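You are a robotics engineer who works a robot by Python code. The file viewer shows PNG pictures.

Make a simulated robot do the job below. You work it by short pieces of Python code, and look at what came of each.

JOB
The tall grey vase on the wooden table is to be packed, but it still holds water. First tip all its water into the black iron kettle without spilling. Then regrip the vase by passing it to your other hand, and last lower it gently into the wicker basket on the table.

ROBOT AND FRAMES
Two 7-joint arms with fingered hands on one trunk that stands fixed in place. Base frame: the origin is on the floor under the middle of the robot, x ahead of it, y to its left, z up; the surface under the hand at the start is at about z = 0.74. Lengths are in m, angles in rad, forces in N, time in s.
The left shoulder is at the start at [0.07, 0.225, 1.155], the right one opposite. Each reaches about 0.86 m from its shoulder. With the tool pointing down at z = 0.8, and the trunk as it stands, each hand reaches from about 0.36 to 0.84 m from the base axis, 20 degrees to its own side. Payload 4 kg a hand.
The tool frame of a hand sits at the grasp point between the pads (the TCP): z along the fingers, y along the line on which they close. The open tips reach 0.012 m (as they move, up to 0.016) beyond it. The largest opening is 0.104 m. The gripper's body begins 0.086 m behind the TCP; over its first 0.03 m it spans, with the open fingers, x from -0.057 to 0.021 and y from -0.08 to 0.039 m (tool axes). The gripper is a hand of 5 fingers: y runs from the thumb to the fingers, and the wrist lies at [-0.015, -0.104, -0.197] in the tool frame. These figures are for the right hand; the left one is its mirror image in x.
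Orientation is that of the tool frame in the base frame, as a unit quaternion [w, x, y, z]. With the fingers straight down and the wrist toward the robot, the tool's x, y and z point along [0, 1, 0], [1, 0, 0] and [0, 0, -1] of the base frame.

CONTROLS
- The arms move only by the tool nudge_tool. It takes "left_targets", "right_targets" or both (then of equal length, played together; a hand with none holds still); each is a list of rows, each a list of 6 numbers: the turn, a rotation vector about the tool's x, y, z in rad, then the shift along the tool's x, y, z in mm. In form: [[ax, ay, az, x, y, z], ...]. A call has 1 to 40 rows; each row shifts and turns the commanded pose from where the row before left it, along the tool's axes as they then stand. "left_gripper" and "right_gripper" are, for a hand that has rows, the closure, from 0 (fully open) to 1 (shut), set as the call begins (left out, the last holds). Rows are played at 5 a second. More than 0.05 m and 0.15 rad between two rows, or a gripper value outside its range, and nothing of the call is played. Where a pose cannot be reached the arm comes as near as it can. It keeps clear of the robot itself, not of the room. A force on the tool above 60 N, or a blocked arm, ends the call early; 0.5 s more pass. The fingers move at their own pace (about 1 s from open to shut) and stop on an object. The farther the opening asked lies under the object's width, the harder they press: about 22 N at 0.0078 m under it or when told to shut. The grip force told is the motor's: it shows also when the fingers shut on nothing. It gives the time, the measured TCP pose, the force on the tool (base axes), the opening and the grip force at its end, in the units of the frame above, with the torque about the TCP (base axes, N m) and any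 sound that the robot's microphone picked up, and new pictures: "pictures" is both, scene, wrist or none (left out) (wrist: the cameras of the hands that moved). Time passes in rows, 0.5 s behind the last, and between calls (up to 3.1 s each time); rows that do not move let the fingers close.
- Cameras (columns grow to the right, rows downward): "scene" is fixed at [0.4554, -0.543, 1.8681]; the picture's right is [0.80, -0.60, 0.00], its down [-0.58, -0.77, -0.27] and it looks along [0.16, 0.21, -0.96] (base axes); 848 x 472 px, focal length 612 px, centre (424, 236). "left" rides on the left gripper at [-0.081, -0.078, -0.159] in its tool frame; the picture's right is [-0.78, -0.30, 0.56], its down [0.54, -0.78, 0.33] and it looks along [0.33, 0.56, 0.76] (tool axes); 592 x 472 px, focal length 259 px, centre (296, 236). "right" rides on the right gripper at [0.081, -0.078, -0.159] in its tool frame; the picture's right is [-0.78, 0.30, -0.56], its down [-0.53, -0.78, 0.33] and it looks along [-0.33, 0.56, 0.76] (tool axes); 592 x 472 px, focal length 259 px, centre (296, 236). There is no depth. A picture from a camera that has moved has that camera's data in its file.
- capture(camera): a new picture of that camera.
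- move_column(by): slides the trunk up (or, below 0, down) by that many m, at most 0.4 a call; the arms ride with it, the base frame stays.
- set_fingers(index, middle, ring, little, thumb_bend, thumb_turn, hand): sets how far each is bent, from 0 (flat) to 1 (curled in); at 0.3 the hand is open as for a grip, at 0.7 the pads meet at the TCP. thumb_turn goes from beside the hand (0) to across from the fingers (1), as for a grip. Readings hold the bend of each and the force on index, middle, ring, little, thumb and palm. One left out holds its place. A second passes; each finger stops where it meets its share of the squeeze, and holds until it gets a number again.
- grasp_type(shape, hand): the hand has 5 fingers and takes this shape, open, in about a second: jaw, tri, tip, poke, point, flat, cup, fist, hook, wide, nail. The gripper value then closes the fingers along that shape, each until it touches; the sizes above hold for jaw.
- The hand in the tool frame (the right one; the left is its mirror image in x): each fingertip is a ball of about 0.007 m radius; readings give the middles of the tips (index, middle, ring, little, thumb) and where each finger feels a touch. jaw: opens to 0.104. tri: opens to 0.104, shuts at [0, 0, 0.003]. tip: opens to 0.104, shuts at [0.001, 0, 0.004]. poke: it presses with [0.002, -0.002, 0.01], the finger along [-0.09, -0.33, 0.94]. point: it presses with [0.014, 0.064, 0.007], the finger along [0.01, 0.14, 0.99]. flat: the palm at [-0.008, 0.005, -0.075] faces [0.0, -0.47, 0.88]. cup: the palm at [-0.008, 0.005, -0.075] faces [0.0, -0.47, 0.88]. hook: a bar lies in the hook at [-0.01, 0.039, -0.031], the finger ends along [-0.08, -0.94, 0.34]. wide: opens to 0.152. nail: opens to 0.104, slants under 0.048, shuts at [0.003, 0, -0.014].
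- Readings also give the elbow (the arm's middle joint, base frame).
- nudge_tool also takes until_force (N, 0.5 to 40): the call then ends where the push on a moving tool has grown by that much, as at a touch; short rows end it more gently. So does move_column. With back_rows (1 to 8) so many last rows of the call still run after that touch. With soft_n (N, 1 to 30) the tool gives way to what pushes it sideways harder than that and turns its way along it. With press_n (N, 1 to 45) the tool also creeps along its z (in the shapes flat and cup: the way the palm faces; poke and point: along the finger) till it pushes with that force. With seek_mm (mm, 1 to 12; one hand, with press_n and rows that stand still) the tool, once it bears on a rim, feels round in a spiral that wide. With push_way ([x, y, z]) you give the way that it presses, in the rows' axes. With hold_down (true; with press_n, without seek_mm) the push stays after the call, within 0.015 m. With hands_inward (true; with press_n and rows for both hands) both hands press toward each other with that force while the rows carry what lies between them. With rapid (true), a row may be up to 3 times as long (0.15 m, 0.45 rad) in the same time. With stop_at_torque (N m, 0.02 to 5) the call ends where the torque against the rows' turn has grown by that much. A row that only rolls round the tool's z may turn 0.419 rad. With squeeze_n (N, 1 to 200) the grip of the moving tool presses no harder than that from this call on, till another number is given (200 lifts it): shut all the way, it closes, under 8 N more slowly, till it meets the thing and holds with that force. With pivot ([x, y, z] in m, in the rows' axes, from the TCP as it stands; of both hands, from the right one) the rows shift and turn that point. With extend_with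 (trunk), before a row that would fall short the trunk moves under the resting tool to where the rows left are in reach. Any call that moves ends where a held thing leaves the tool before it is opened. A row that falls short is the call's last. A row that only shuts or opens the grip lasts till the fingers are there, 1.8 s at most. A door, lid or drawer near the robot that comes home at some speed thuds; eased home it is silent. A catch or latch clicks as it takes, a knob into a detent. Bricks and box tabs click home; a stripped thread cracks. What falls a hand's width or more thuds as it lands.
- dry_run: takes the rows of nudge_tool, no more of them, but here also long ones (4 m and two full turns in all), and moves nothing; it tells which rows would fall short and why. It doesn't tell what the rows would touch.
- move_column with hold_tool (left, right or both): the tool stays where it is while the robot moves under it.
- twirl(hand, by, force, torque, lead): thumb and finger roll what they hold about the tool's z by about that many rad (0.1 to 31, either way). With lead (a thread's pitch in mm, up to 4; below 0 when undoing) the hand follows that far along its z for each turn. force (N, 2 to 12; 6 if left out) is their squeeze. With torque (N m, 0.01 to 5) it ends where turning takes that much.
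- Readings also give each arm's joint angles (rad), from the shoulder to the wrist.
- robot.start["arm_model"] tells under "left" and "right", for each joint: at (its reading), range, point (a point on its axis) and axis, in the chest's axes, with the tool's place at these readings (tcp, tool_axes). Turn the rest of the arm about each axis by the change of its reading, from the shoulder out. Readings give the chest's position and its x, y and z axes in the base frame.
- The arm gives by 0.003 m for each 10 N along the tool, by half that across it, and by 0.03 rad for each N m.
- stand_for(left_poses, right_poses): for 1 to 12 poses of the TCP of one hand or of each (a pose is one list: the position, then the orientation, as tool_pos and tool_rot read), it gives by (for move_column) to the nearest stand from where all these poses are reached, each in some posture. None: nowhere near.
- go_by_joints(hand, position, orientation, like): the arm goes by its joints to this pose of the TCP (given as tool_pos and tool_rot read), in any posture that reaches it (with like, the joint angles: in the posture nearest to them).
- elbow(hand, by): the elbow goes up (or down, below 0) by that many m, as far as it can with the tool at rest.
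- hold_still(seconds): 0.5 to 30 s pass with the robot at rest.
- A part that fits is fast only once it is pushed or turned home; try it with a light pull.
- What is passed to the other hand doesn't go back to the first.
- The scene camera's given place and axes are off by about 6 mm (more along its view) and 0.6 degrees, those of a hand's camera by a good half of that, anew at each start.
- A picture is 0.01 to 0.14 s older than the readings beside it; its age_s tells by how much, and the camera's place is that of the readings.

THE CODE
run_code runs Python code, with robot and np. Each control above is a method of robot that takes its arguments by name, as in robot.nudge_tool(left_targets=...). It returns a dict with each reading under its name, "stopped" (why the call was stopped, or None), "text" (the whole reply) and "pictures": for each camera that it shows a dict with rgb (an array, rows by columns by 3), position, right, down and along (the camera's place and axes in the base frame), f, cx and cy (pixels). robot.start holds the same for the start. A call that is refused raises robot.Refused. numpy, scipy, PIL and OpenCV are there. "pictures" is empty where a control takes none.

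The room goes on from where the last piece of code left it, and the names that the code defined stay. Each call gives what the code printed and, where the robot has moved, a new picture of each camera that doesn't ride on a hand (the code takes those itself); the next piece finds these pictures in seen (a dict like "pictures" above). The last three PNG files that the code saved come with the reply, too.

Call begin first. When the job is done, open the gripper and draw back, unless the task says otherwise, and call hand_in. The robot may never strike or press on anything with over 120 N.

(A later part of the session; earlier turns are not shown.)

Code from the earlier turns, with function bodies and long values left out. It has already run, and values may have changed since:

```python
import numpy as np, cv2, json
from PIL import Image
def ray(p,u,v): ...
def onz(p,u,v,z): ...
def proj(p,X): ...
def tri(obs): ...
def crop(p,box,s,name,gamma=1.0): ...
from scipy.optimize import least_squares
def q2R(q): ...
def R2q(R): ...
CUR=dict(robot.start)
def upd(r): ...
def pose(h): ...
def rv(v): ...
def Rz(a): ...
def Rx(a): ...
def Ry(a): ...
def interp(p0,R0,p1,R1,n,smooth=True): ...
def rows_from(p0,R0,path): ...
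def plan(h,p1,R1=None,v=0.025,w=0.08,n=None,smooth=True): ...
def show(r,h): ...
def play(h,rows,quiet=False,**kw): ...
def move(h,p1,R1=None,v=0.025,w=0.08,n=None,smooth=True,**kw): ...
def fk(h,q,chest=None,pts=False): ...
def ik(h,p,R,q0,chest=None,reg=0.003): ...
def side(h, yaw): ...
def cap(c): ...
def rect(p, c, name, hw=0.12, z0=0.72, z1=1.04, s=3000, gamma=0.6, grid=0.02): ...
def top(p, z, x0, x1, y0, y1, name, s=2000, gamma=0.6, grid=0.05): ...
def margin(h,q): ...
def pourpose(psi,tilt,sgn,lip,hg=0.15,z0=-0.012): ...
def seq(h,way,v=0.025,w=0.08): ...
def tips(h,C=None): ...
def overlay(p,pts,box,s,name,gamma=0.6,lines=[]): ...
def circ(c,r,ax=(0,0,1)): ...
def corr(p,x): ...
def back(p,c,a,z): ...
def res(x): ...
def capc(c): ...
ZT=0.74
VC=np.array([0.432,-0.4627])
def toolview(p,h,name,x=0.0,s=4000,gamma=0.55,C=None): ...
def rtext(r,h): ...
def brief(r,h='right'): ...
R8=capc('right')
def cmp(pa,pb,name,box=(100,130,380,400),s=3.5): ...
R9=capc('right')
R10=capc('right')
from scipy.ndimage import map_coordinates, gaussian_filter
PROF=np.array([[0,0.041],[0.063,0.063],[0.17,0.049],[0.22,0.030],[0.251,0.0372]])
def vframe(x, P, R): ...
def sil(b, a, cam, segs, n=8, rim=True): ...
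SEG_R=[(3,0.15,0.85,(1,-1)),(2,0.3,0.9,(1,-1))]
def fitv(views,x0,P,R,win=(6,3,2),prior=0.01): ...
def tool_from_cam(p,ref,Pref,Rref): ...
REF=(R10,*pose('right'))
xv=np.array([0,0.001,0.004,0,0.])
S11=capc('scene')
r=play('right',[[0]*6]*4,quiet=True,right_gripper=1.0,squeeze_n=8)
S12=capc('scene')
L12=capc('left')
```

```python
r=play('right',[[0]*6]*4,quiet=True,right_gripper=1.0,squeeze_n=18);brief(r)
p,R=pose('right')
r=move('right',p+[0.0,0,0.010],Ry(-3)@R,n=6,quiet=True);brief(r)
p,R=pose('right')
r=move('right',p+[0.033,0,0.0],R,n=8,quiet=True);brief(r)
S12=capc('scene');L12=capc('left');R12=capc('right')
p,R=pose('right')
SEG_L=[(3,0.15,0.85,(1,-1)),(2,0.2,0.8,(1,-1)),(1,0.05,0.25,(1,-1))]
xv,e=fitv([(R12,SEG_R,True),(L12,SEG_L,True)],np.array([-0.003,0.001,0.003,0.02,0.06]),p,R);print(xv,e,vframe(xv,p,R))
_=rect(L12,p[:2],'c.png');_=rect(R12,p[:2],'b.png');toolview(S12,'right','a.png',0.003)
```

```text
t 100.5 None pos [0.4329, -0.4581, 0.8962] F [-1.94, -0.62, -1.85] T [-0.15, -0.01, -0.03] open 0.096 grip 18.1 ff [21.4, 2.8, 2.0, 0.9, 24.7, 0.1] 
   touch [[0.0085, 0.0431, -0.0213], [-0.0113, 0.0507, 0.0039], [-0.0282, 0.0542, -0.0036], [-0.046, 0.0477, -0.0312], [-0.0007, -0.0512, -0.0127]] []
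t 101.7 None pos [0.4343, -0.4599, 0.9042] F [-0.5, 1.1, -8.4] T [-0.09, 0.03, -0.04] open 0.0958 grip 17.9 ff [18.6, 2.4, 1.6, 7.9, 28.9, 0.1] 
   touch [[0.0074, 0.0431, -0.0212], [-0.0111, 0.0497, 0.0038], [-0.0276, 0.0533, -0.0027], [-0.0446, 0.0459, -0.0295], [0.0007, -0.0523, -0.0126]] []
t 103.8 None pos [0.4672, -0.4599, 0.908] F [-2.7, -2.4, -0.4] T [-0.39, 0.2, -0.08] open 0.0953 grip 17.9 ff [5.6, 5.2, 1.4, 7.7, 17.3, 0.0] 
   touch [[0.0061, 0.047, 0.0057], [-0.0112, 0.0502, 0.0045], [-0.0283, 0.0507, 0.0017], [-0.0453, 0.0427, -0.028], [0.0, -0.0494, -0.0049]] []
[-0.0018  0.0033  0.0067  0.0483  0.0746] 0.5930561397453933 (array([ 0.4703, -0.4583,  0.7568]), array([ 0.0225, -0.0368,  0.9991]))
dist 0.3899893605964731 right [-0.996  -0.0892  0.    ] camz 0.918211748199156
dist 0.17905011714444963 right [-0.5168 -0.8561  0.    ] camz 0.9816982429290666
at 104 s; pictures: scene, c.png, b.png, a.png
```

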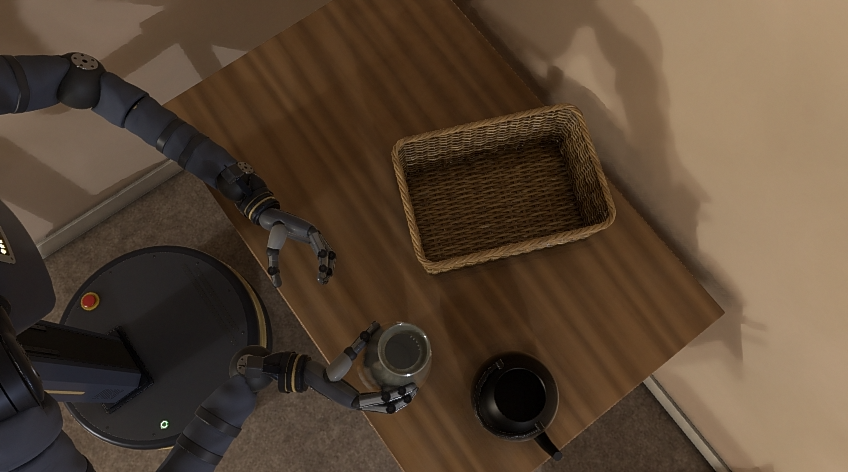

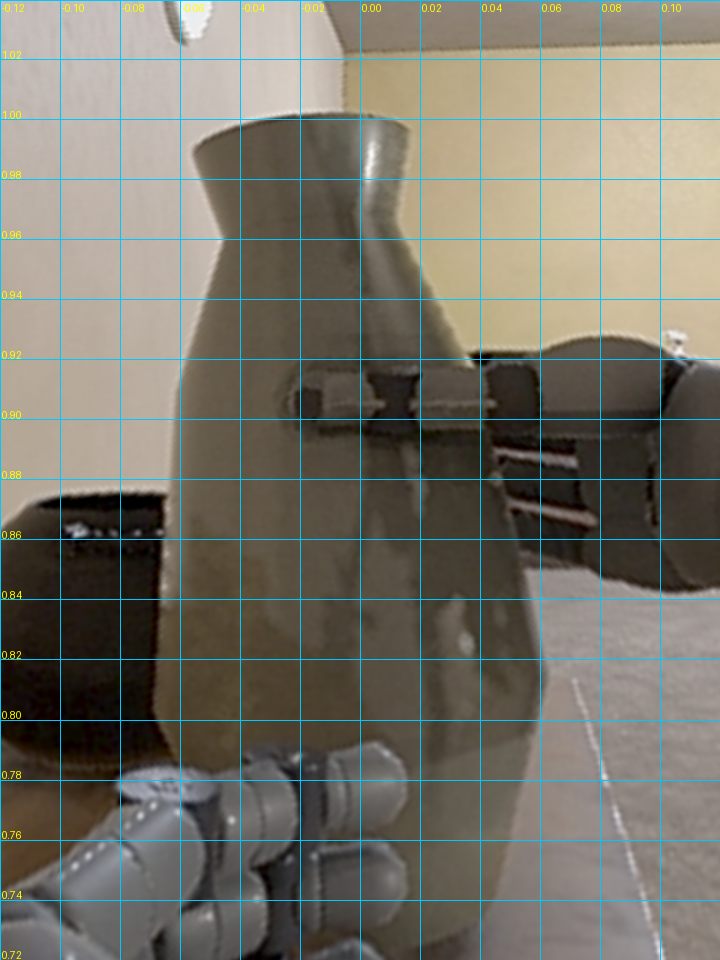

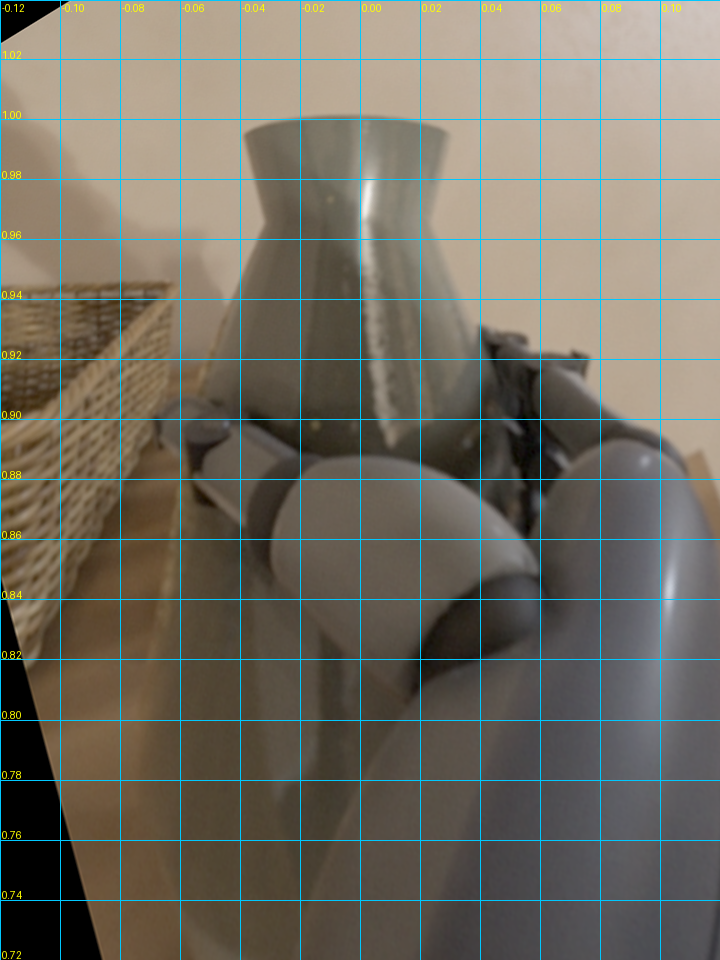

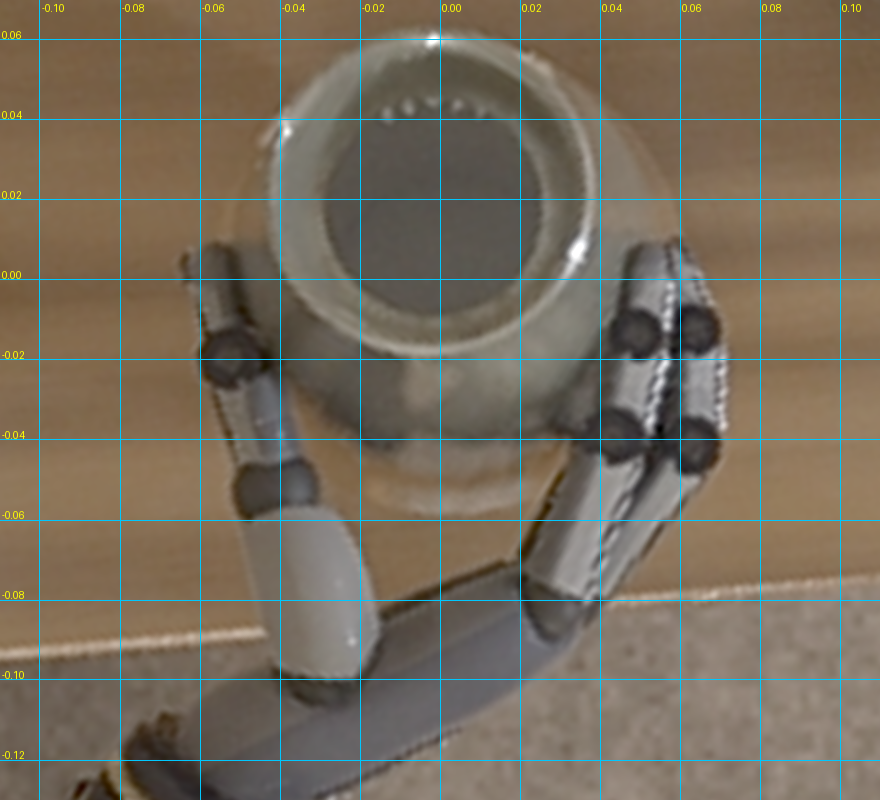

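```python
p,R=pose('right')
xv,e=fitv([(R12,SEG_R,True),(L12,SEG_L,True)],np.array([-0.011,0.002,0.008,0.03,0.17]),p,R,win=(5,4,3,2));b,a=vframe(xv,p,R);print(xv,e,b,a,b+a*0.251)
def vlines(b,a): return [circ(b+a*h,r,a) for h,r in PROF]
ims=[overlay(S12,[],(330,290,470,430),5,None,lines=vlines(b,a)[1:]),overlay(L12,[],(250,100,470,320),3.2,None,lines=vlines(b,a))]
def hcat(ims,name):
    im=Image.new('RGB',(sum(i.width for i in ims),max(i.height for i in ims)));x=0
    for i in ims: im.paste(i,(x,0));x+=i.width
    im.save(name)
hcat(ims,'a.png')
```

```text
[-0.014  -0.0015  0.0096  0.0827  0.1644] 0.5038867739335933 [ 0.4615 -0.4478  0.7457] [ 0.107  -0.0779  0.9912] [ 0.4883 -0.4673  0.9945]
at 104 s; pictures: a.png
```

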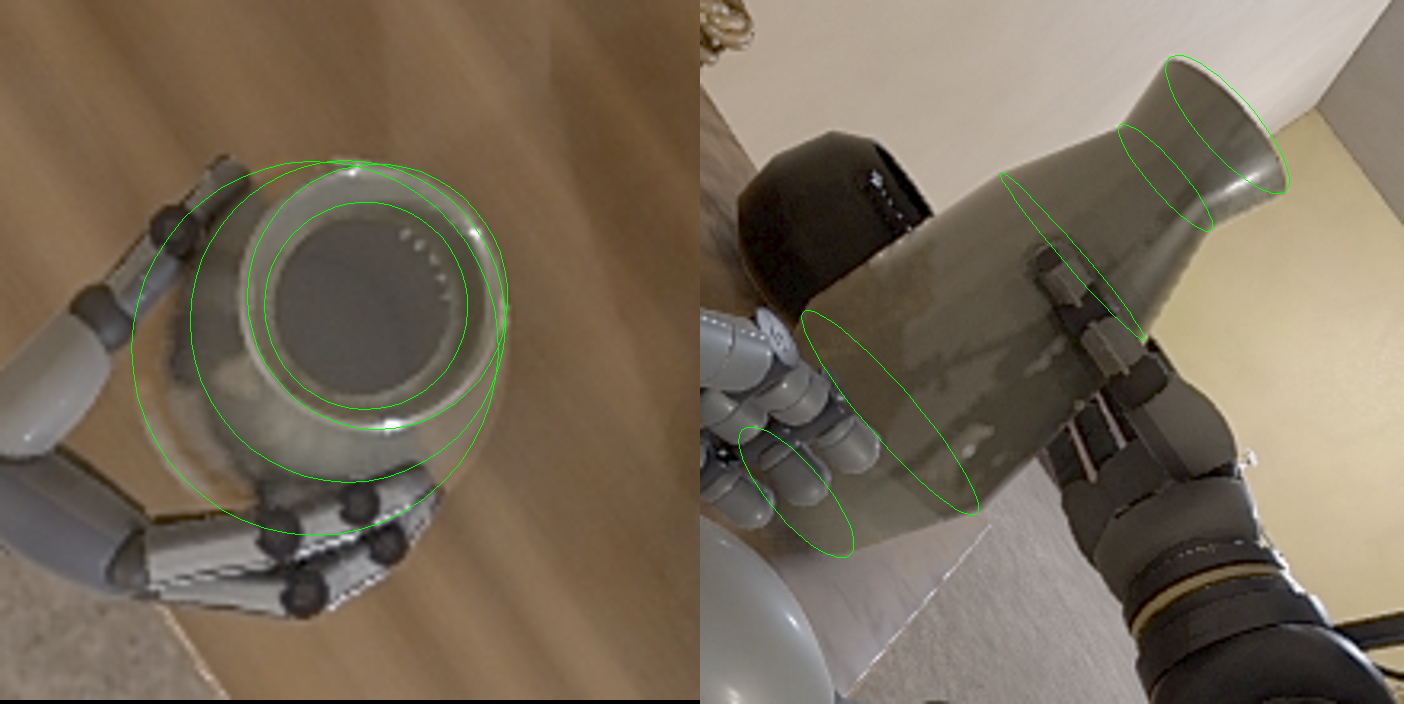

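```python
d=np.array([a[0],a[1],0]);d/=np.linalg.norm(d)
piv=np.r_[b[:2]+0.041*d[:2],0.74];w=np.cross(a,[0,0,1]);w=w/np.linalg.norm(w)*np.radians(6.5)
path=[(piv+rv(w*s)@(p-piv),rv(w*s)@R) for s in 0.5-0.5*np.cos(np.pi*np.arange(1,13)/12)]
r=play('right',rows_from(p,R,path),quiet=True,right_gripper=1.0,squeeze_n=8);brief(r)
r=play('right',[[0]*6]*5,quiet=True,right_gripper=1.0,squeeze_n=2);brief(r)
S13=capc('scene');L13=capc('left');R13=capc('right');p,R=pose('right')
xv,e=fitv([(R13,SEG_R,True),(L13,SEG_L,True)],xv,p,R,win=(5,4,3,2));b,a=vframe(xv,p,R);print(xv,e,b,a,b+a*0.251)
hcat([overlay(S13,[],(330,290,470,430),5,None,lines=vlines(b,a)[1:]),overlay(L13,[],(250,100,470,320),3.2,None,lines=vlines(b,a))],'a.png')
```

```text
t 106.3 None pos [0.4516, -0.4471, 0.9032] F [-1.8, -0.3, 2.7] T [-0.16, 0.05, 0.0] open 0.0952 grip 8.1 ff [3.1, 4.2, 1.6, 0.0, 7.6, 0.0] 
   touch [[0.0056, 0.048, 0.0052], [-0.0108, 0.051, 0.0049], [-0.0271, 0.0522, 0.0015], None, [0.0002, -0.0495, -0.0057]] []
t 107.7 None pos [0.4521, -0.447, 0.903] F [-1.13, -1.19, 1.94] T [-0.03, 0.0, -0.05] open 0.0939 grip 1.8 ff [1.1, 2.3, 0.6, 0.0, 2.6, 0.0] 
   touch [[0.0043, 0.0479, 0.0051], [-0.0116, 0.0511, 0.0051], [-0.0279, 0.0519, 0.0015], None, [-0.0007, -0.0486, -0.0057]] []
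[-0.013   0.0002  0.0102  0.0625  0.1523] 0.3429878035291331 [ 0.4634 -0.4482  0.7417] [ 0.0034 -0.0051  1.    ] [ 0.4643 -0.4494  0.9927]
at 108 s; pictures: scene, a.png
```

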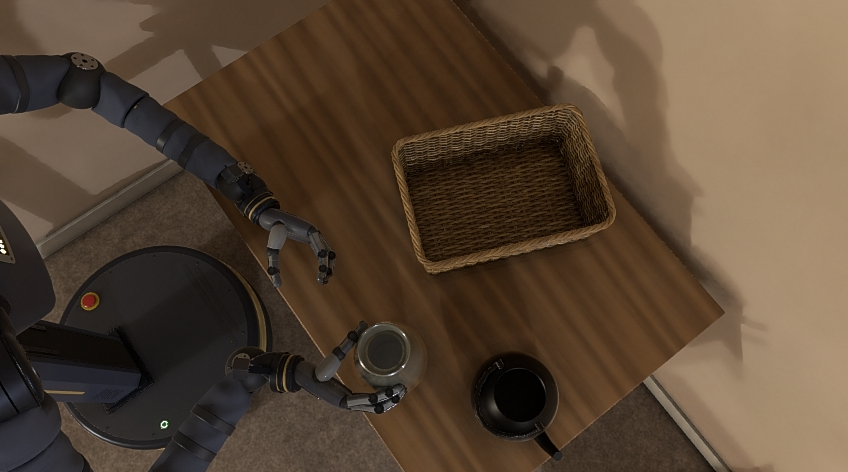

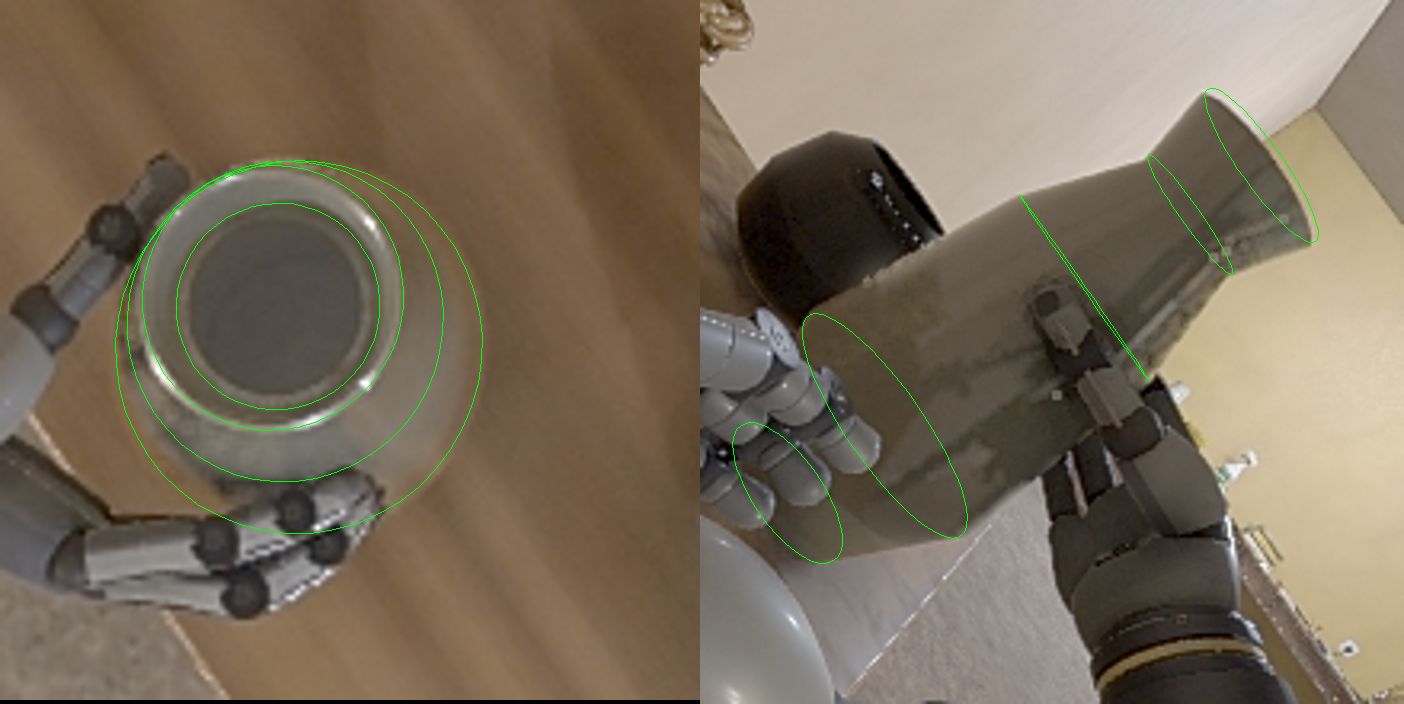

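```python
r=play('right',[[0]*6]*6,quiet=True,right_gripper=0.0);brief(r)
S13=capc('scene');L13=capc('left');R13=capc('right');p,R=pose('right')
xv,e=fitv([(R13,SEG_R,True),(L13,SEG_L,True)],xv,p,R,win=(5,4,3,2));b,a=vframe(xv,p,R);print(xv,e,b,a,b+a*0.251)
print('scene mouth',onz(S13,384.5,349.5,0.991))
VC=(b+a*0.15)[:2]
Rg=side('right',-5)@Rz(-9)@Ry(-5)
print(Rg)
def gp(yc,zc,h=0.15): return np.r_[VC,ZT+h]-Rg@np.array([0,yc,zc])
move('right',gp(0.006,0.02),Rg,v=0.006,w=0.03,quiet=True);brief(CUR)
S14=capc('scene');toolview(S14,'right','a.png',0.003)
hcat([overlay(S13,[],(330,290,470,430),5,None,lines=vlines(b,a)[1:]),overlay(S14,[],(330,290,470,430),5,None,lines=vlines(b,a)[1:])],'b.png')
```

```text
t 111.0 None pos [0.4519, -0.4479, 0.9028] F [0.07, -0.09, 0.13] T [-0.02, -0.01, -0.01] open 0.1518 grip 0.3 ff [0.0, 0.0, 0.0, 0.0, 0.0, 0.0] 
   touch None []
[-0.0139  0.0003  0.0102  0.0641  0.1518] 0.3977849029217739 [ 0.4633 -0.4483  0.7405] [ 0.004  -0.0111  0.9999] [ 0.4643 -0.4511  0.9915]
scene mouth [ 0.4639 -0.4494  0.991 ]
[[ 0.1004 -0.0861  0.9912]
 [ 0.1477 -0.9839 -0.1004]
 [ 0.9839  0.1564 -0.0861]]
t 113.9 None pos [0.4454, -0.4428, 0.8888] F [0.07, -0.09, 0.13] T [0.04, 0.0, 0.0] open 0.1518 grip 0.0 ff [0.0, 0.1, 0.1, 0.1, 0.0, 0.0] 
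   touch [[0.0043, 0.0479, 0.0051], [-0.0116, 0.0511, 0.0051], [-0.0279, 0.0519, 0.0015], None, [-0.0007, -0.0486, -0.0057]] []
at 114 s; pictures: scene, a.png, b.png
```

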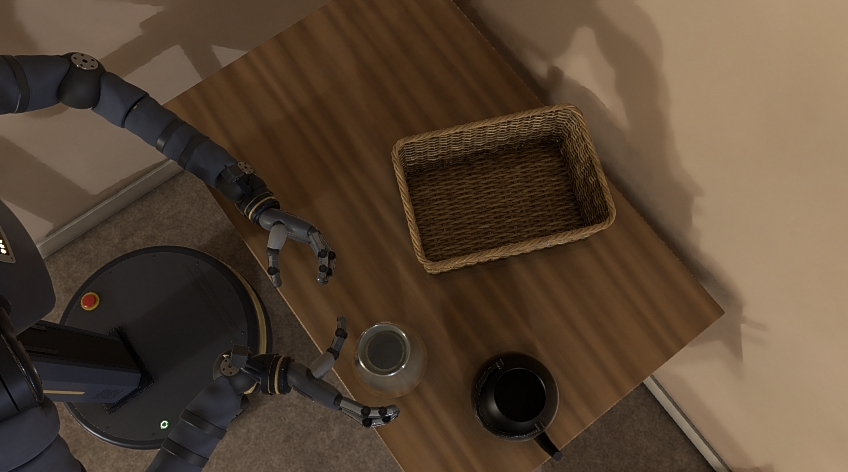

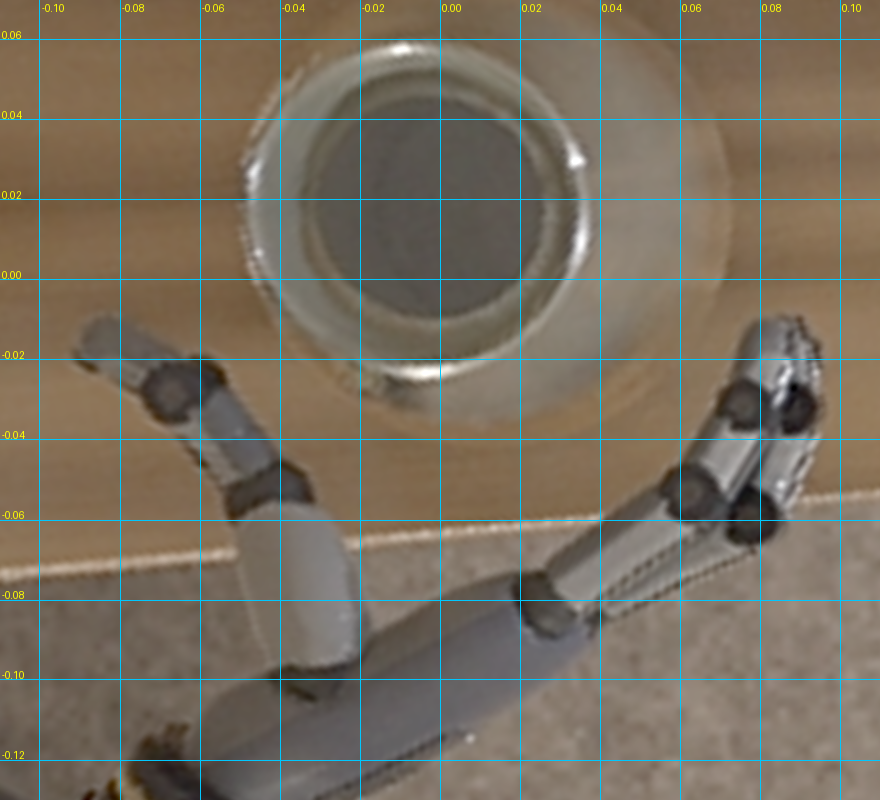

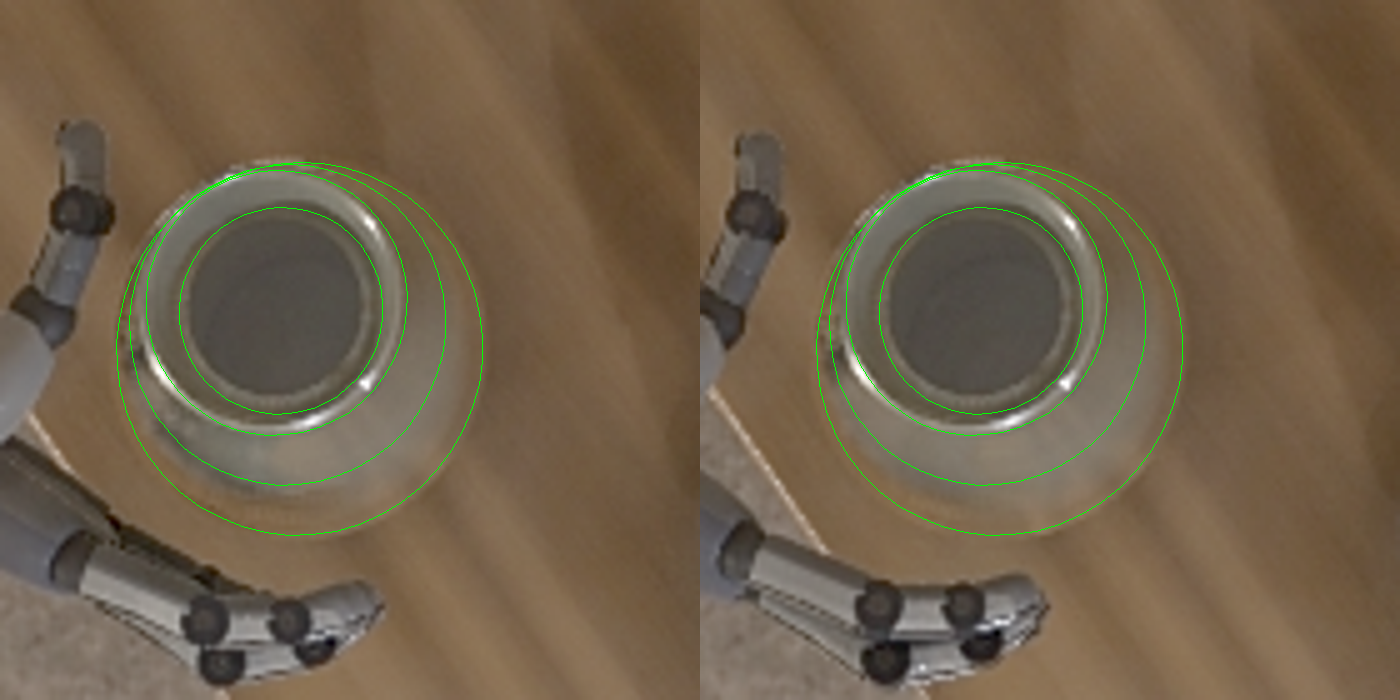

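```python
VC=np.array([0.4637,-0.4490])
def vin(h=0.15):
    p,R=pose('right');return R.T@(np.r_[VC,ZT+h]-p)
r=move('right',gp(0.008,0.0),Rg,v=0.006,quiet=True);brief(r);print(vin())
for zc in [-0.004,-0.007,-0.010]:
    r=move('right',gp(0.008,zc),Rg,n=3,quiet=True);print(vin(),r['right_finger forces'],r.get('right_touch'))
    if max(r['right_finger forces'])>0.25: break
S14=capc('scene');toolview(S14,'right','a.png',0.003)
```

```text
t 115.2 None pos [0.4639, -0.4419, 0.8892] F [0.8, -0.2, 0.2] T [0.0, 0.0, -0.03] open 0.1518 grip 0.0 ff [0.1, 0.0, 0.0, 0.0, 0.0, 0.0] 
   touch None []
[-0.0003  0.0071  0.0005]
[-0.0008  0.0082 -0.0042] [0.0, 0.1, 0.0, 0.1, 0.0, 0.1] None
[ 0.0015  0.0079 -0.0063] [0.0, 0.0, 0.1, 0.1, 0.0, 0.1] None
[ 0.0009  0.0091 -0.0103] [0.0, 0.1, 0.0, 0.0, 0.0, 0.1] None
at 118 s; pictures: scene, a.png
```

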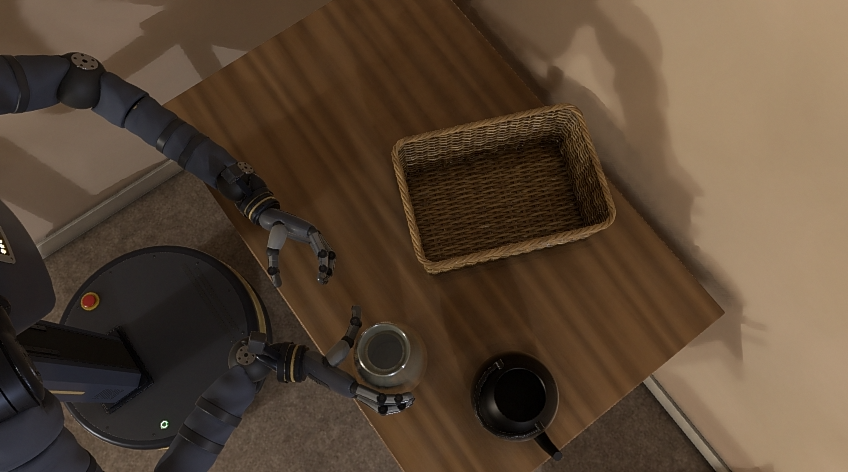

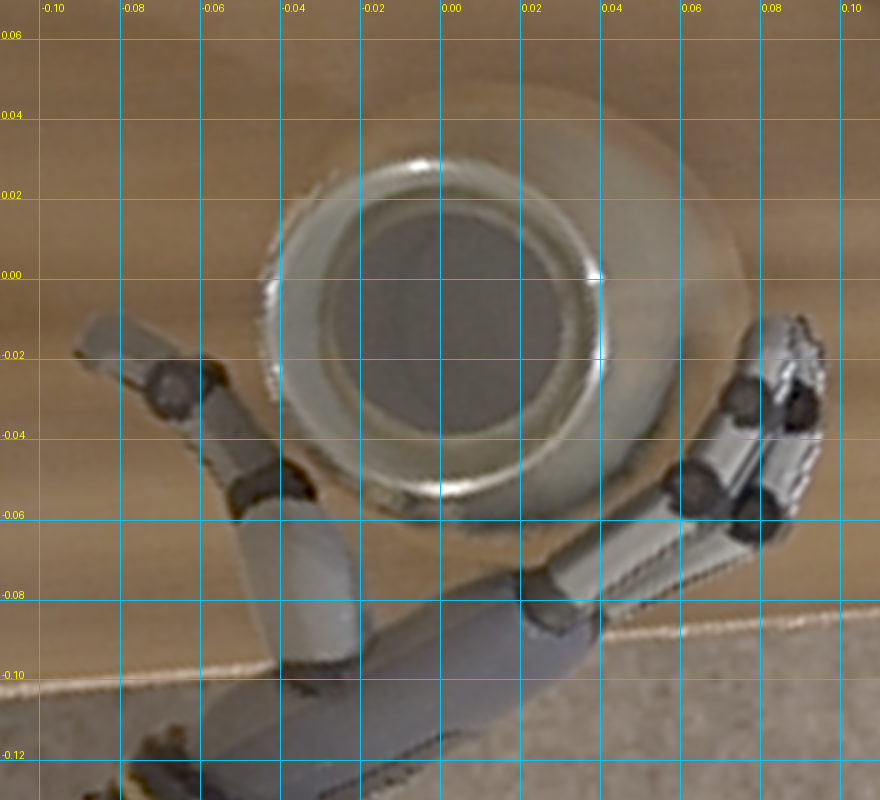

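```python
def fb(r,h='right'):
    t=r.get(h+'_touch');print('t',r['t'],'open',r[h+'_opening'],'grip',r[h+'_grip_force'],'bend',r[h+'_bend'],'ff',r[h+'_finger forces'],'F',r.get(h+'_mean force',r[h+'_contact_force']),'T',r[h+'_wrist_torque'],'\n   touch',t,r['stopped'] or '')
for g_ in [0.10,0.14,0.18,0.21]:
    r=play('right',[[0]*6]*3,quiet=True,right_gripper=g_,squeeze_n=2);fb(r)
    if max(r['right_finger forces'])>0.35: break
S14=capc('scene');toolview(S14,'right','a.png',0.003);print(r['right_fingertips'])
```

```text
t 119.5 open 0.1389 grip 1.7 bend [0.21, 0.21, 0.19, 0.09, 0.0, 1.0] ff [0.0, 0.0, 0.0, 0.1, 0.0, 0.0] F [-0.09, -0.02, 0.04] T [0.0, -0.02, 0.05] 
   touch None 
t 121.1 open 0.1322 grip 0.1 bend [0.23, 0.23, 0.21, 0.13, 0.0, 1.0] ff [0.0, 0.1, 0.0, 0.1, 0.1, 0.0] F [0.09, 0.12, -0.1] T [0.03, 0.0, 0.01] 
   touch None 
t 123.2 open 0.1264 grip 0.0 bend [0.24, 0.24, 0.26, 0.14, 0.0, 1.0] ff [0.5, 0.1, 0.3, 0.5, 0.1, 0.0] F [-0.49, -0.54, 0.09] T [-0.04, 0.01, 0.03] 
   touch [[0.0086, 0.0536, -0.0376], None, None, None, None] 
[[0.0064, 0.0695, -0.0041], [-0.011, 0.0702, -0.0026], [-0.0267, 0.0665, -0.0028], [-0.0434, 0.069, -0.0279], [0.0, -0.0679, -0.0037]]
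at 123 s; pictures: scene, a.png
```

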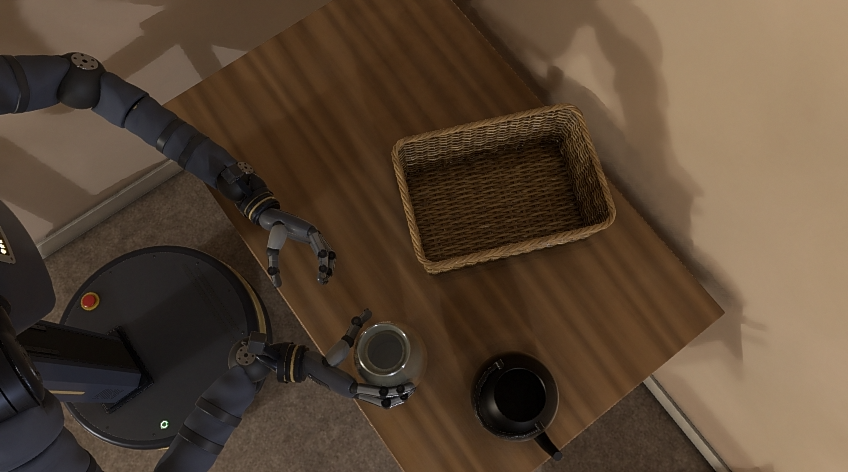

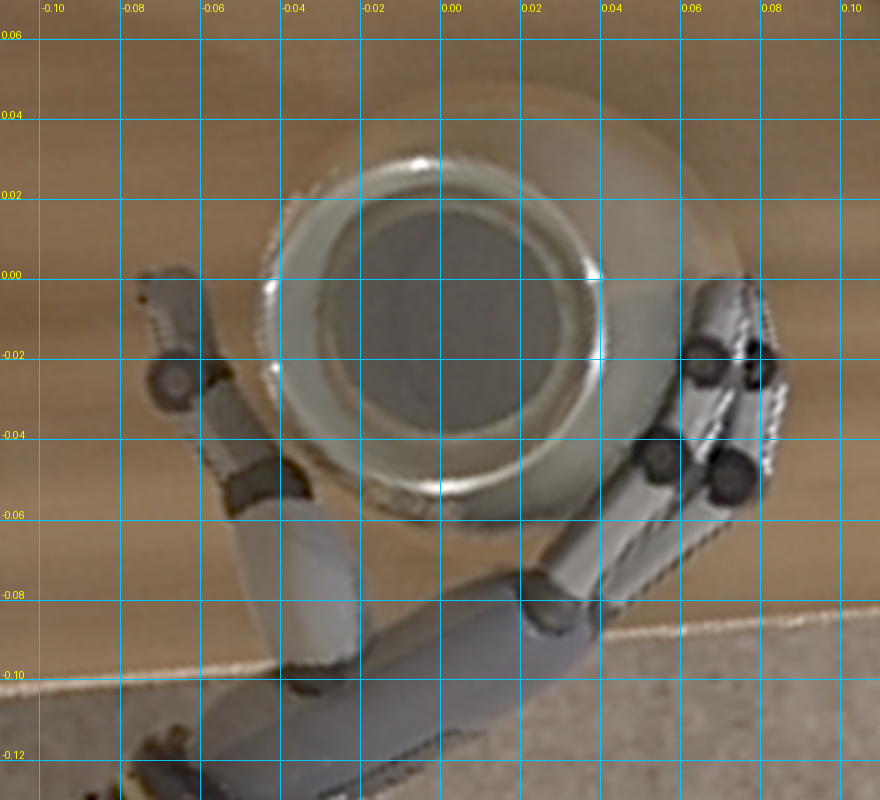

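```python
for tb in [0.28,0.36,0.45]:
    r=upd(robot.set_fingers(hand='right',thumb_bend=tb));fb(r);print(r['right_fingertips'])
    if r['right_finger forces'][4]>1: break
S14=capc('scene');toolview(S14,'right','a.png',0.003)
```

```text
t 124.5 open 0.1151 grip 1.2 bend [0.24, 0.25, 0.23, 0.17, 0.07, 1.0] ff [1.2, 0.1, 0.0, 0.3, 0.8, 0.0] F [-0.98, -1.04, 0.45] T [-0.02, 0.01, 0.0] 
   touch [[0.0083, 0.0514, -0.0357], None, None, None, [-0.0041, -0.046, -0.0256]] 
[[0.0054, 0.0697, -0.005], [-0.0106, 0.0692, -0.002], [-0.0276, 0.0699, -0.0056], [-0.0429, 0.0676, -0.0261], [-0.0047, -0.0599, -0.0004]]
t 125.5 open 0.1165 grip 1.0 bend [0.24, 0.25, 0.23, 0.17, 0.08, 1.0] ff [1.0, 0.0, 0.0, 0.3, 0.6, 0.0] F [-0.8, -0.19, 0.54] T [-0.01, -0.01, -0.01] 
   touch [[0.0092, 0.0513, -0.0358], None, None, None, [-0.0051, -0.047, -0.026]] 
[[0.0054, 0.0697, -0.005], [-0.0106, 0.0692, -0.002], [-0.0276, 0.0699, -0.0056], [-0.0429, 0.0676, -0.0261], [-0.0055, -0.0609, -0.0002]]
t 126.4 open 0.1187 grip 1.0 bend [0.24, 0.25, 0.23, 0.17, 0.1, 1.0] ff [1.1, 0.0, 0.0, 0.3, 0.7, 0.0] F [-0.66, -0.62, 0.48] T [-0.01, 0.0, 0.05] 
   touch [[0.0093, 0.0507, -0.0359], None, None, None, [-0.0048, -0.0464, -0.026]] 
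[[0.0054, 0.0697, -0.005], [-0.0106, 0.0692, -0.002], [-0.0276, 0.0699, -0.0056], [-0.0429, 0.0676, -0.0261], [-0.0062, -0.0633, -0.0006]]
at 126 s; pictures: scene, a.png
```

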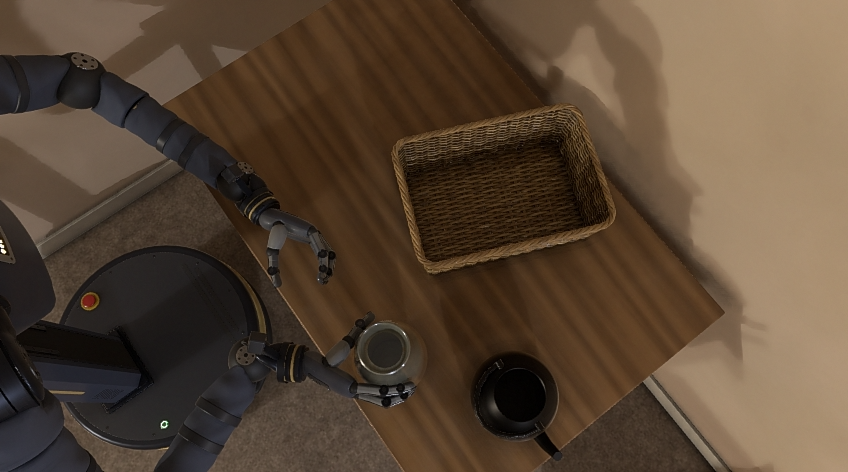

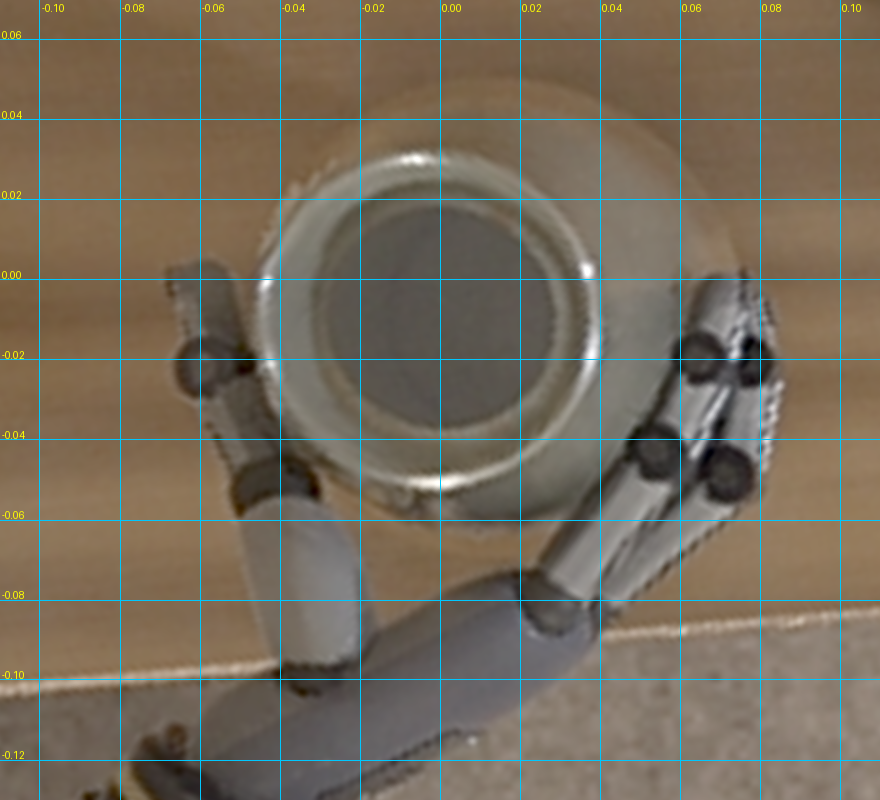

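```python
r=upd(robot.set_fingers(hand='right',middle=0.6,ring=0.6));fb(r);print(r['right_fingertips'])
r=play('right',[[0]*6],quiet=True,squeeze_n=8);fb(r)
r=upd(robot.set_fingers(hand='right',middle=0.6,ring=0.6,thumb_bend=0.6));fb(r);print(r['right_fingertips'])
r=upd(robot.hold_still(seconds=1));fb(r)
S14=capc('scene');toolview(S14,'right','a.png',0.003)
```

```text
t 127.5 open 0.1184 grip 1.0 bend [0.24, 0.28, 0.27, 0.17, 0.12, 1.0] ff [1.0, 0.0, 0.0, 0.1, 0.7, 0.1] F [-0.81, -0.7, 0.18] T [-0.08, 0.02, 0.01] 
   touch [[0.0096, 0.0508, -0.036], None, None, None, [-0.0044, -0.0475, -0.027]] 
[[0.0054, 0.0697, -0.005], [-0.0121, 0.0638, -0.0018], [-0.03, 0.0649, -0.0032], [-0.0429, 0.0676, -0.0261], [-0.0062, -0.0633, -0.0006]]
t 128.2 open 0.1189 grip 3.4 bend [0.24, 0.29, 0.29, 0.17, 0.14, 1.0] ff [0.0, 1.9, 2.5, 0.0, 1.9, 0.0] F [-0.95, -1.3, 0.6] T [-0.13, 0.02, -0.01] 
   touch [None, [-0.0121, 0.0556, -0.0011], [-0.0313, 0.0555, -0.0068], None, [-0.0053, -0.048, -0.0255]] 
t 129.1 open 0.12 grip 7.0 bend [0.24, 0.29, 0.3, 0.17, 0.2, 1.0] ff [0.1, 2.8, 4.2, 0.0, 7.2, 0.0] F [-0.78, -0.43, 0.38] T [-0.13, -0.04, 0.09] 
   touch [None, [-0.0114, 0.0552, 0.0], [-0.0295, 0.0556, -0.0058], None, [-0.0035, -0.047, -0.0257]] 
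[[0.0053, 0.069, -0.0025], [-0.0121, 0.0615, 0.0014], [-0.0287, 0.0607, -0.0025], [-0.043, 0.0663, -0.0252], [-0.0064, -0.0651, -0.0013]]
t 130.1 open 0.1201 grip 6.5 bend [0.24, 0.3, 0.3, 0.17, 0.19, 1.0] ff [0.1, 2.7, 3.9, 0.0, 7.1, 0.0] F [-0.49, 0.55, 0.09] T [-0.1, -0.05, 0.01] 
   touch [None, [-0.0122, 0.055, -0.0006], [-0.0305, 0.0559, -0.0059], None, [-0.0041, -0.0482, -0.0257]]
at 130 s; pictures: scene, a.png
```

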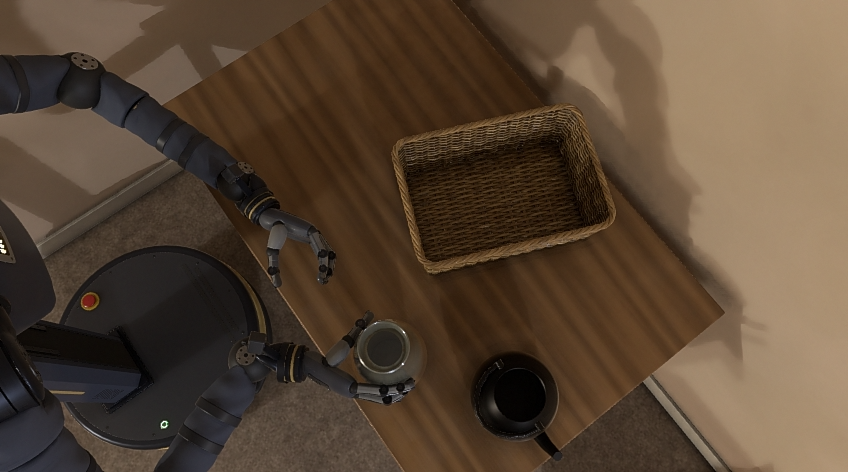

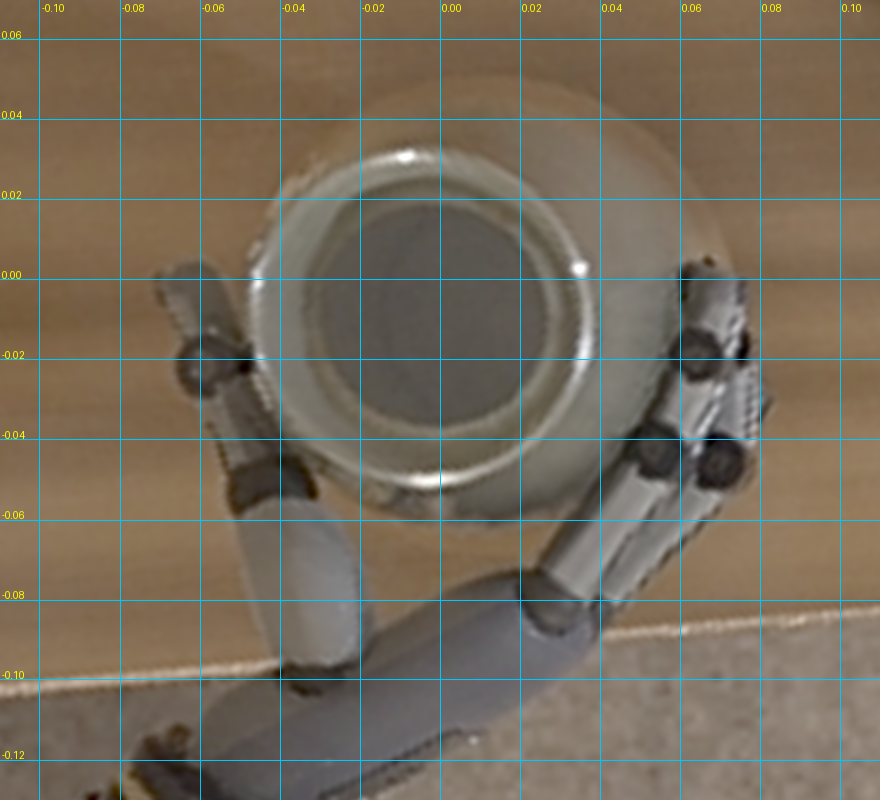

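```python
r=play('right',[[0]*6]*5,quiet=True,squeeze_n=14);fb(r)
r=play('right',[[0]*6]*8,quiet=True,squeeze_n=200);fb(r);print(r['right_fingertips'])
r=upd(robot.hold_still(seconds=2));fb(r)
S14=capc('scene');toolview(S14,'right','a.png',0.003)
def vest(x0,left=True):
    views=[(capc('right'),SEG_R,True)]+([(capc('left'),SEG_L,True)] if left else [])
    p,R=pose('right');x,e=fitv(views,x0,p,R,win=(5,3,2));b,a=vframe(x,p,R);print('vase in tool',x,'res',round(e,2),'base',b,'axis',a);return x,views
p,R=pose('right');ax=R.T@[0,0,1];xv,vw=vest(np.r_[vin(),ax[1]/ax[0],ax[2]/ax[0]])
```

```text
t 131.2 open 0.12 grip 6.6 bend [0.24, 0.3, 0.3, 0.17, 0.19, 1.0] ff [0.0, 2.5, 3.9, 0.1, 7.0, 0.0] F [-0.86, 0.67, 0.08] T [-0.1, -0.04, 0.03] 
   touch [None, [-0.0125, 0.0553, 0.0001], [-0.03, 0.0564, -0.0064], None, [-0.0041, -0.0481, -0.026]] 
t 132.9 open 0.12 grip 6.2 bend [0.24, 0.3, 0.3, 0.17, 0.18, 1.0] ff [0.1, 2.5, 3.9, 0.1, 6.9, 0.0] F [-0.44, 0.82, 0.21] T [-0.12, -0.07, -0.02] 
   touch [None, [-0.0119, 0.0555, 0.0002], [-0.0311, 0.0555, -0.0066], None, [-0.0043, -0.0472, -0.0257]] 
[[0.0053, 0.069, -0.0025], [-0.0121, 0.0615, 0.0014], [-0.0299, 0.0597, -0.0016], [-0.043, 0.0663, -0.0252], [-0.0064, -0.0651, -0.0013]]
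t 134.9 open 0.1199 grip 6.6 bend [0.24, 0.3, 0.3, 0.17, 0.18, 1.0] ff [0.0, 2.7, 4.0, 0.1, 6.8, 0.0] F [-0.61, 0.58, -0.07] T [-0.06, -0.04, 0.03] 
   touch [None, [-0.0124, 0.0547, 0.0], [-0.0305, 0.0564, -0.0059], None, [-0.004, -0.0482, -0.0264]] 
vase in tool [ 0.0023  0.007  -0.008   0.1731 -0.0871] res 0.46 base [ 0.4657 -0.4457  0.7408] axis [ 0.0025 -0.007   1.    ]
at 135 s; pictures: scene, a.png
```

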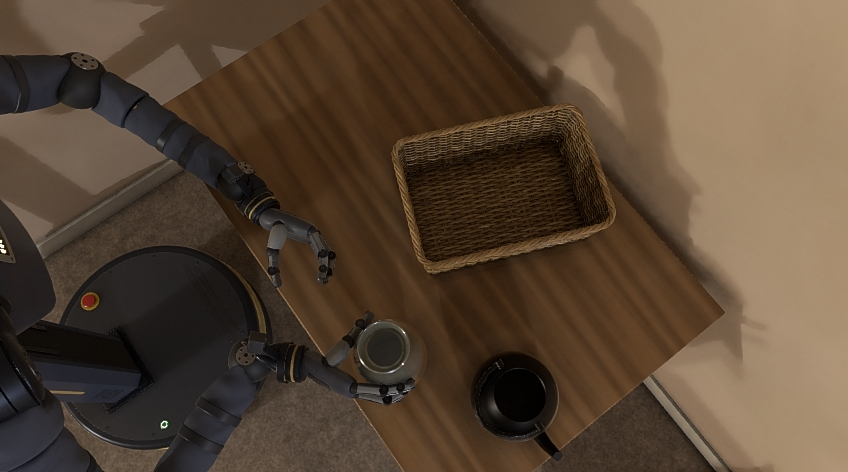

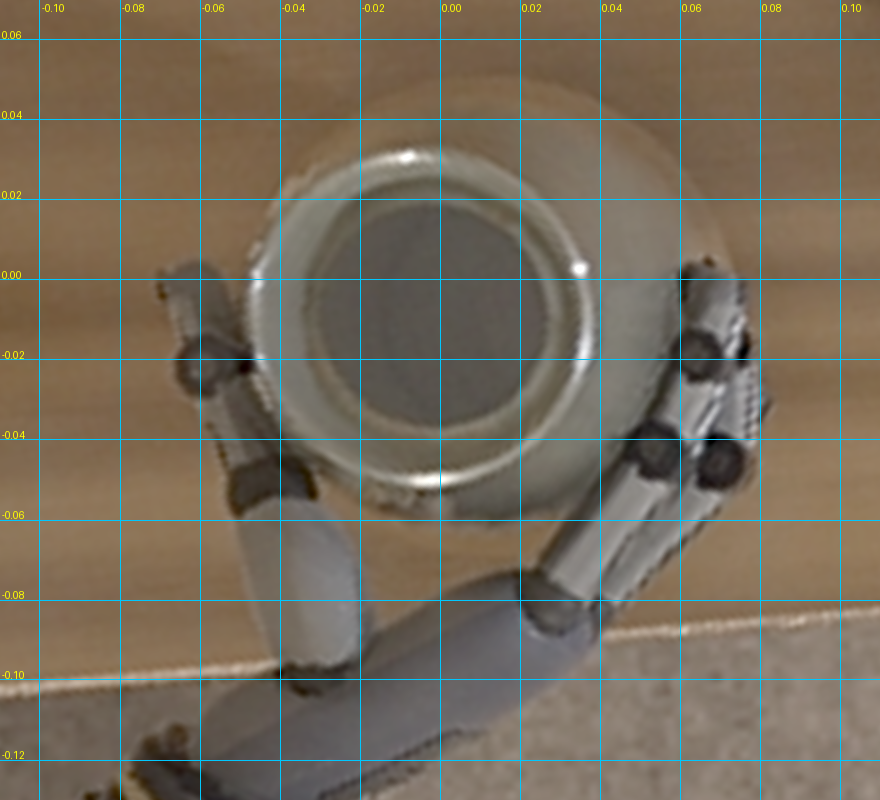

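```python
r=play('right',[[0]*6],quiet=True,squeeze_n=14)
r=upd(robot.set_fingers(hand='right',middle=0.6,ring=0.6,thumb_bend=0.6));fb(r)
r=play('right',[[0]*6],quiet=True,squeeze_n=200);fb(r)
r=upd(robot.set_fingers(hand='right',middle=0.6,ring=0.6,thumb_bend=0.6));fb(r)
r=upd(robot.hold_still(seconds=2));fb(r);print(r['right_fingertips'])
S14=capc('scene');toolview(S14,'right','a.png',0.003)
xv,vw=vest(xv)
```

```text
t 136.3 open 0.1191 grip 6.9 bend [0.24, 0.3, 0.3, 0.17, 0.16, 1.0] ff [0.0, 3.8, 4.5, 0.1, 6.7, 0.0] F [-0.57, -0.69, 0.22] T [-0.08, 0.0, -0.03] 
   touch [None, [-0.0118, 0.0541, 0.0], [-0.0288, 0.056, -0.0052], None, [-0.0045, -0.0484, -0.0267]] 
t 136.5 open 0.119 grip 7.6 bend [0.24, 0.3, 0.3, 0.17, 0.16, 1.0] ff [0.1, 3.7, 4.7, 0.1, 6.6, 0.0] F [-1.02, -1.85, -0.34] T [-0.05, -0.06, -0.08] 
   touch [None, [-0.0108, 0.0538, -0.0002], [-0.0295, 0.0549, -0.0047], None, [-0.0035, -0.0485, -0.0261]] 
t 137.4 open 0.1223 grip 11.3 bend [0.24, 0.31, 0.32, 0.17, 0.19, 1.0] ff [0.0, 5.5, 7.3, 0.0, 9.4, 0.0] F [-0.81, -2.41, 0.09] T [-0.16, -0.07, -0.03] 
   touch [None, [-0.0117, 0.0539, 0.0013], [-0.0293, 0.0543, -0.0032], None, [-0.0031, -0.0499, -0.0255]] 
t 139.4 open 0.1218 grip 10.5 bend [0.24, 0.31, 0.32, 0.17, 0.18, 1.0] ff [0.0, 5.3, 7.1, 0.1, 9.0, 0.1] F [-0.63, -2.86, 0.18] T [-0.17, -0.05, 0.01] 
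   touch [None, [-0.0123, 0.053, 0.0008], [-0.0297, 0.0536, -0.004], None, [-0.0025, -0.0497, -0.0261]] 
[[0.0053, 0.069, -0.0025], [-0.0124, 0.0573, 0.0021], [-0.0293, 0.0577, -0.0009], [-0.043, 0.0663, -0.0252], [-0.0048, -0.067, -0.0021]]
vase in tool [ 0.0018  0.0048 -0.0084  0.1788 -0.0818] res 0.4 base [ 0.4657 -0.4446  0.7407] axis [ 0.0043 -0.0085  1.    ]
at 139 s; pictures: scene, a.png
```

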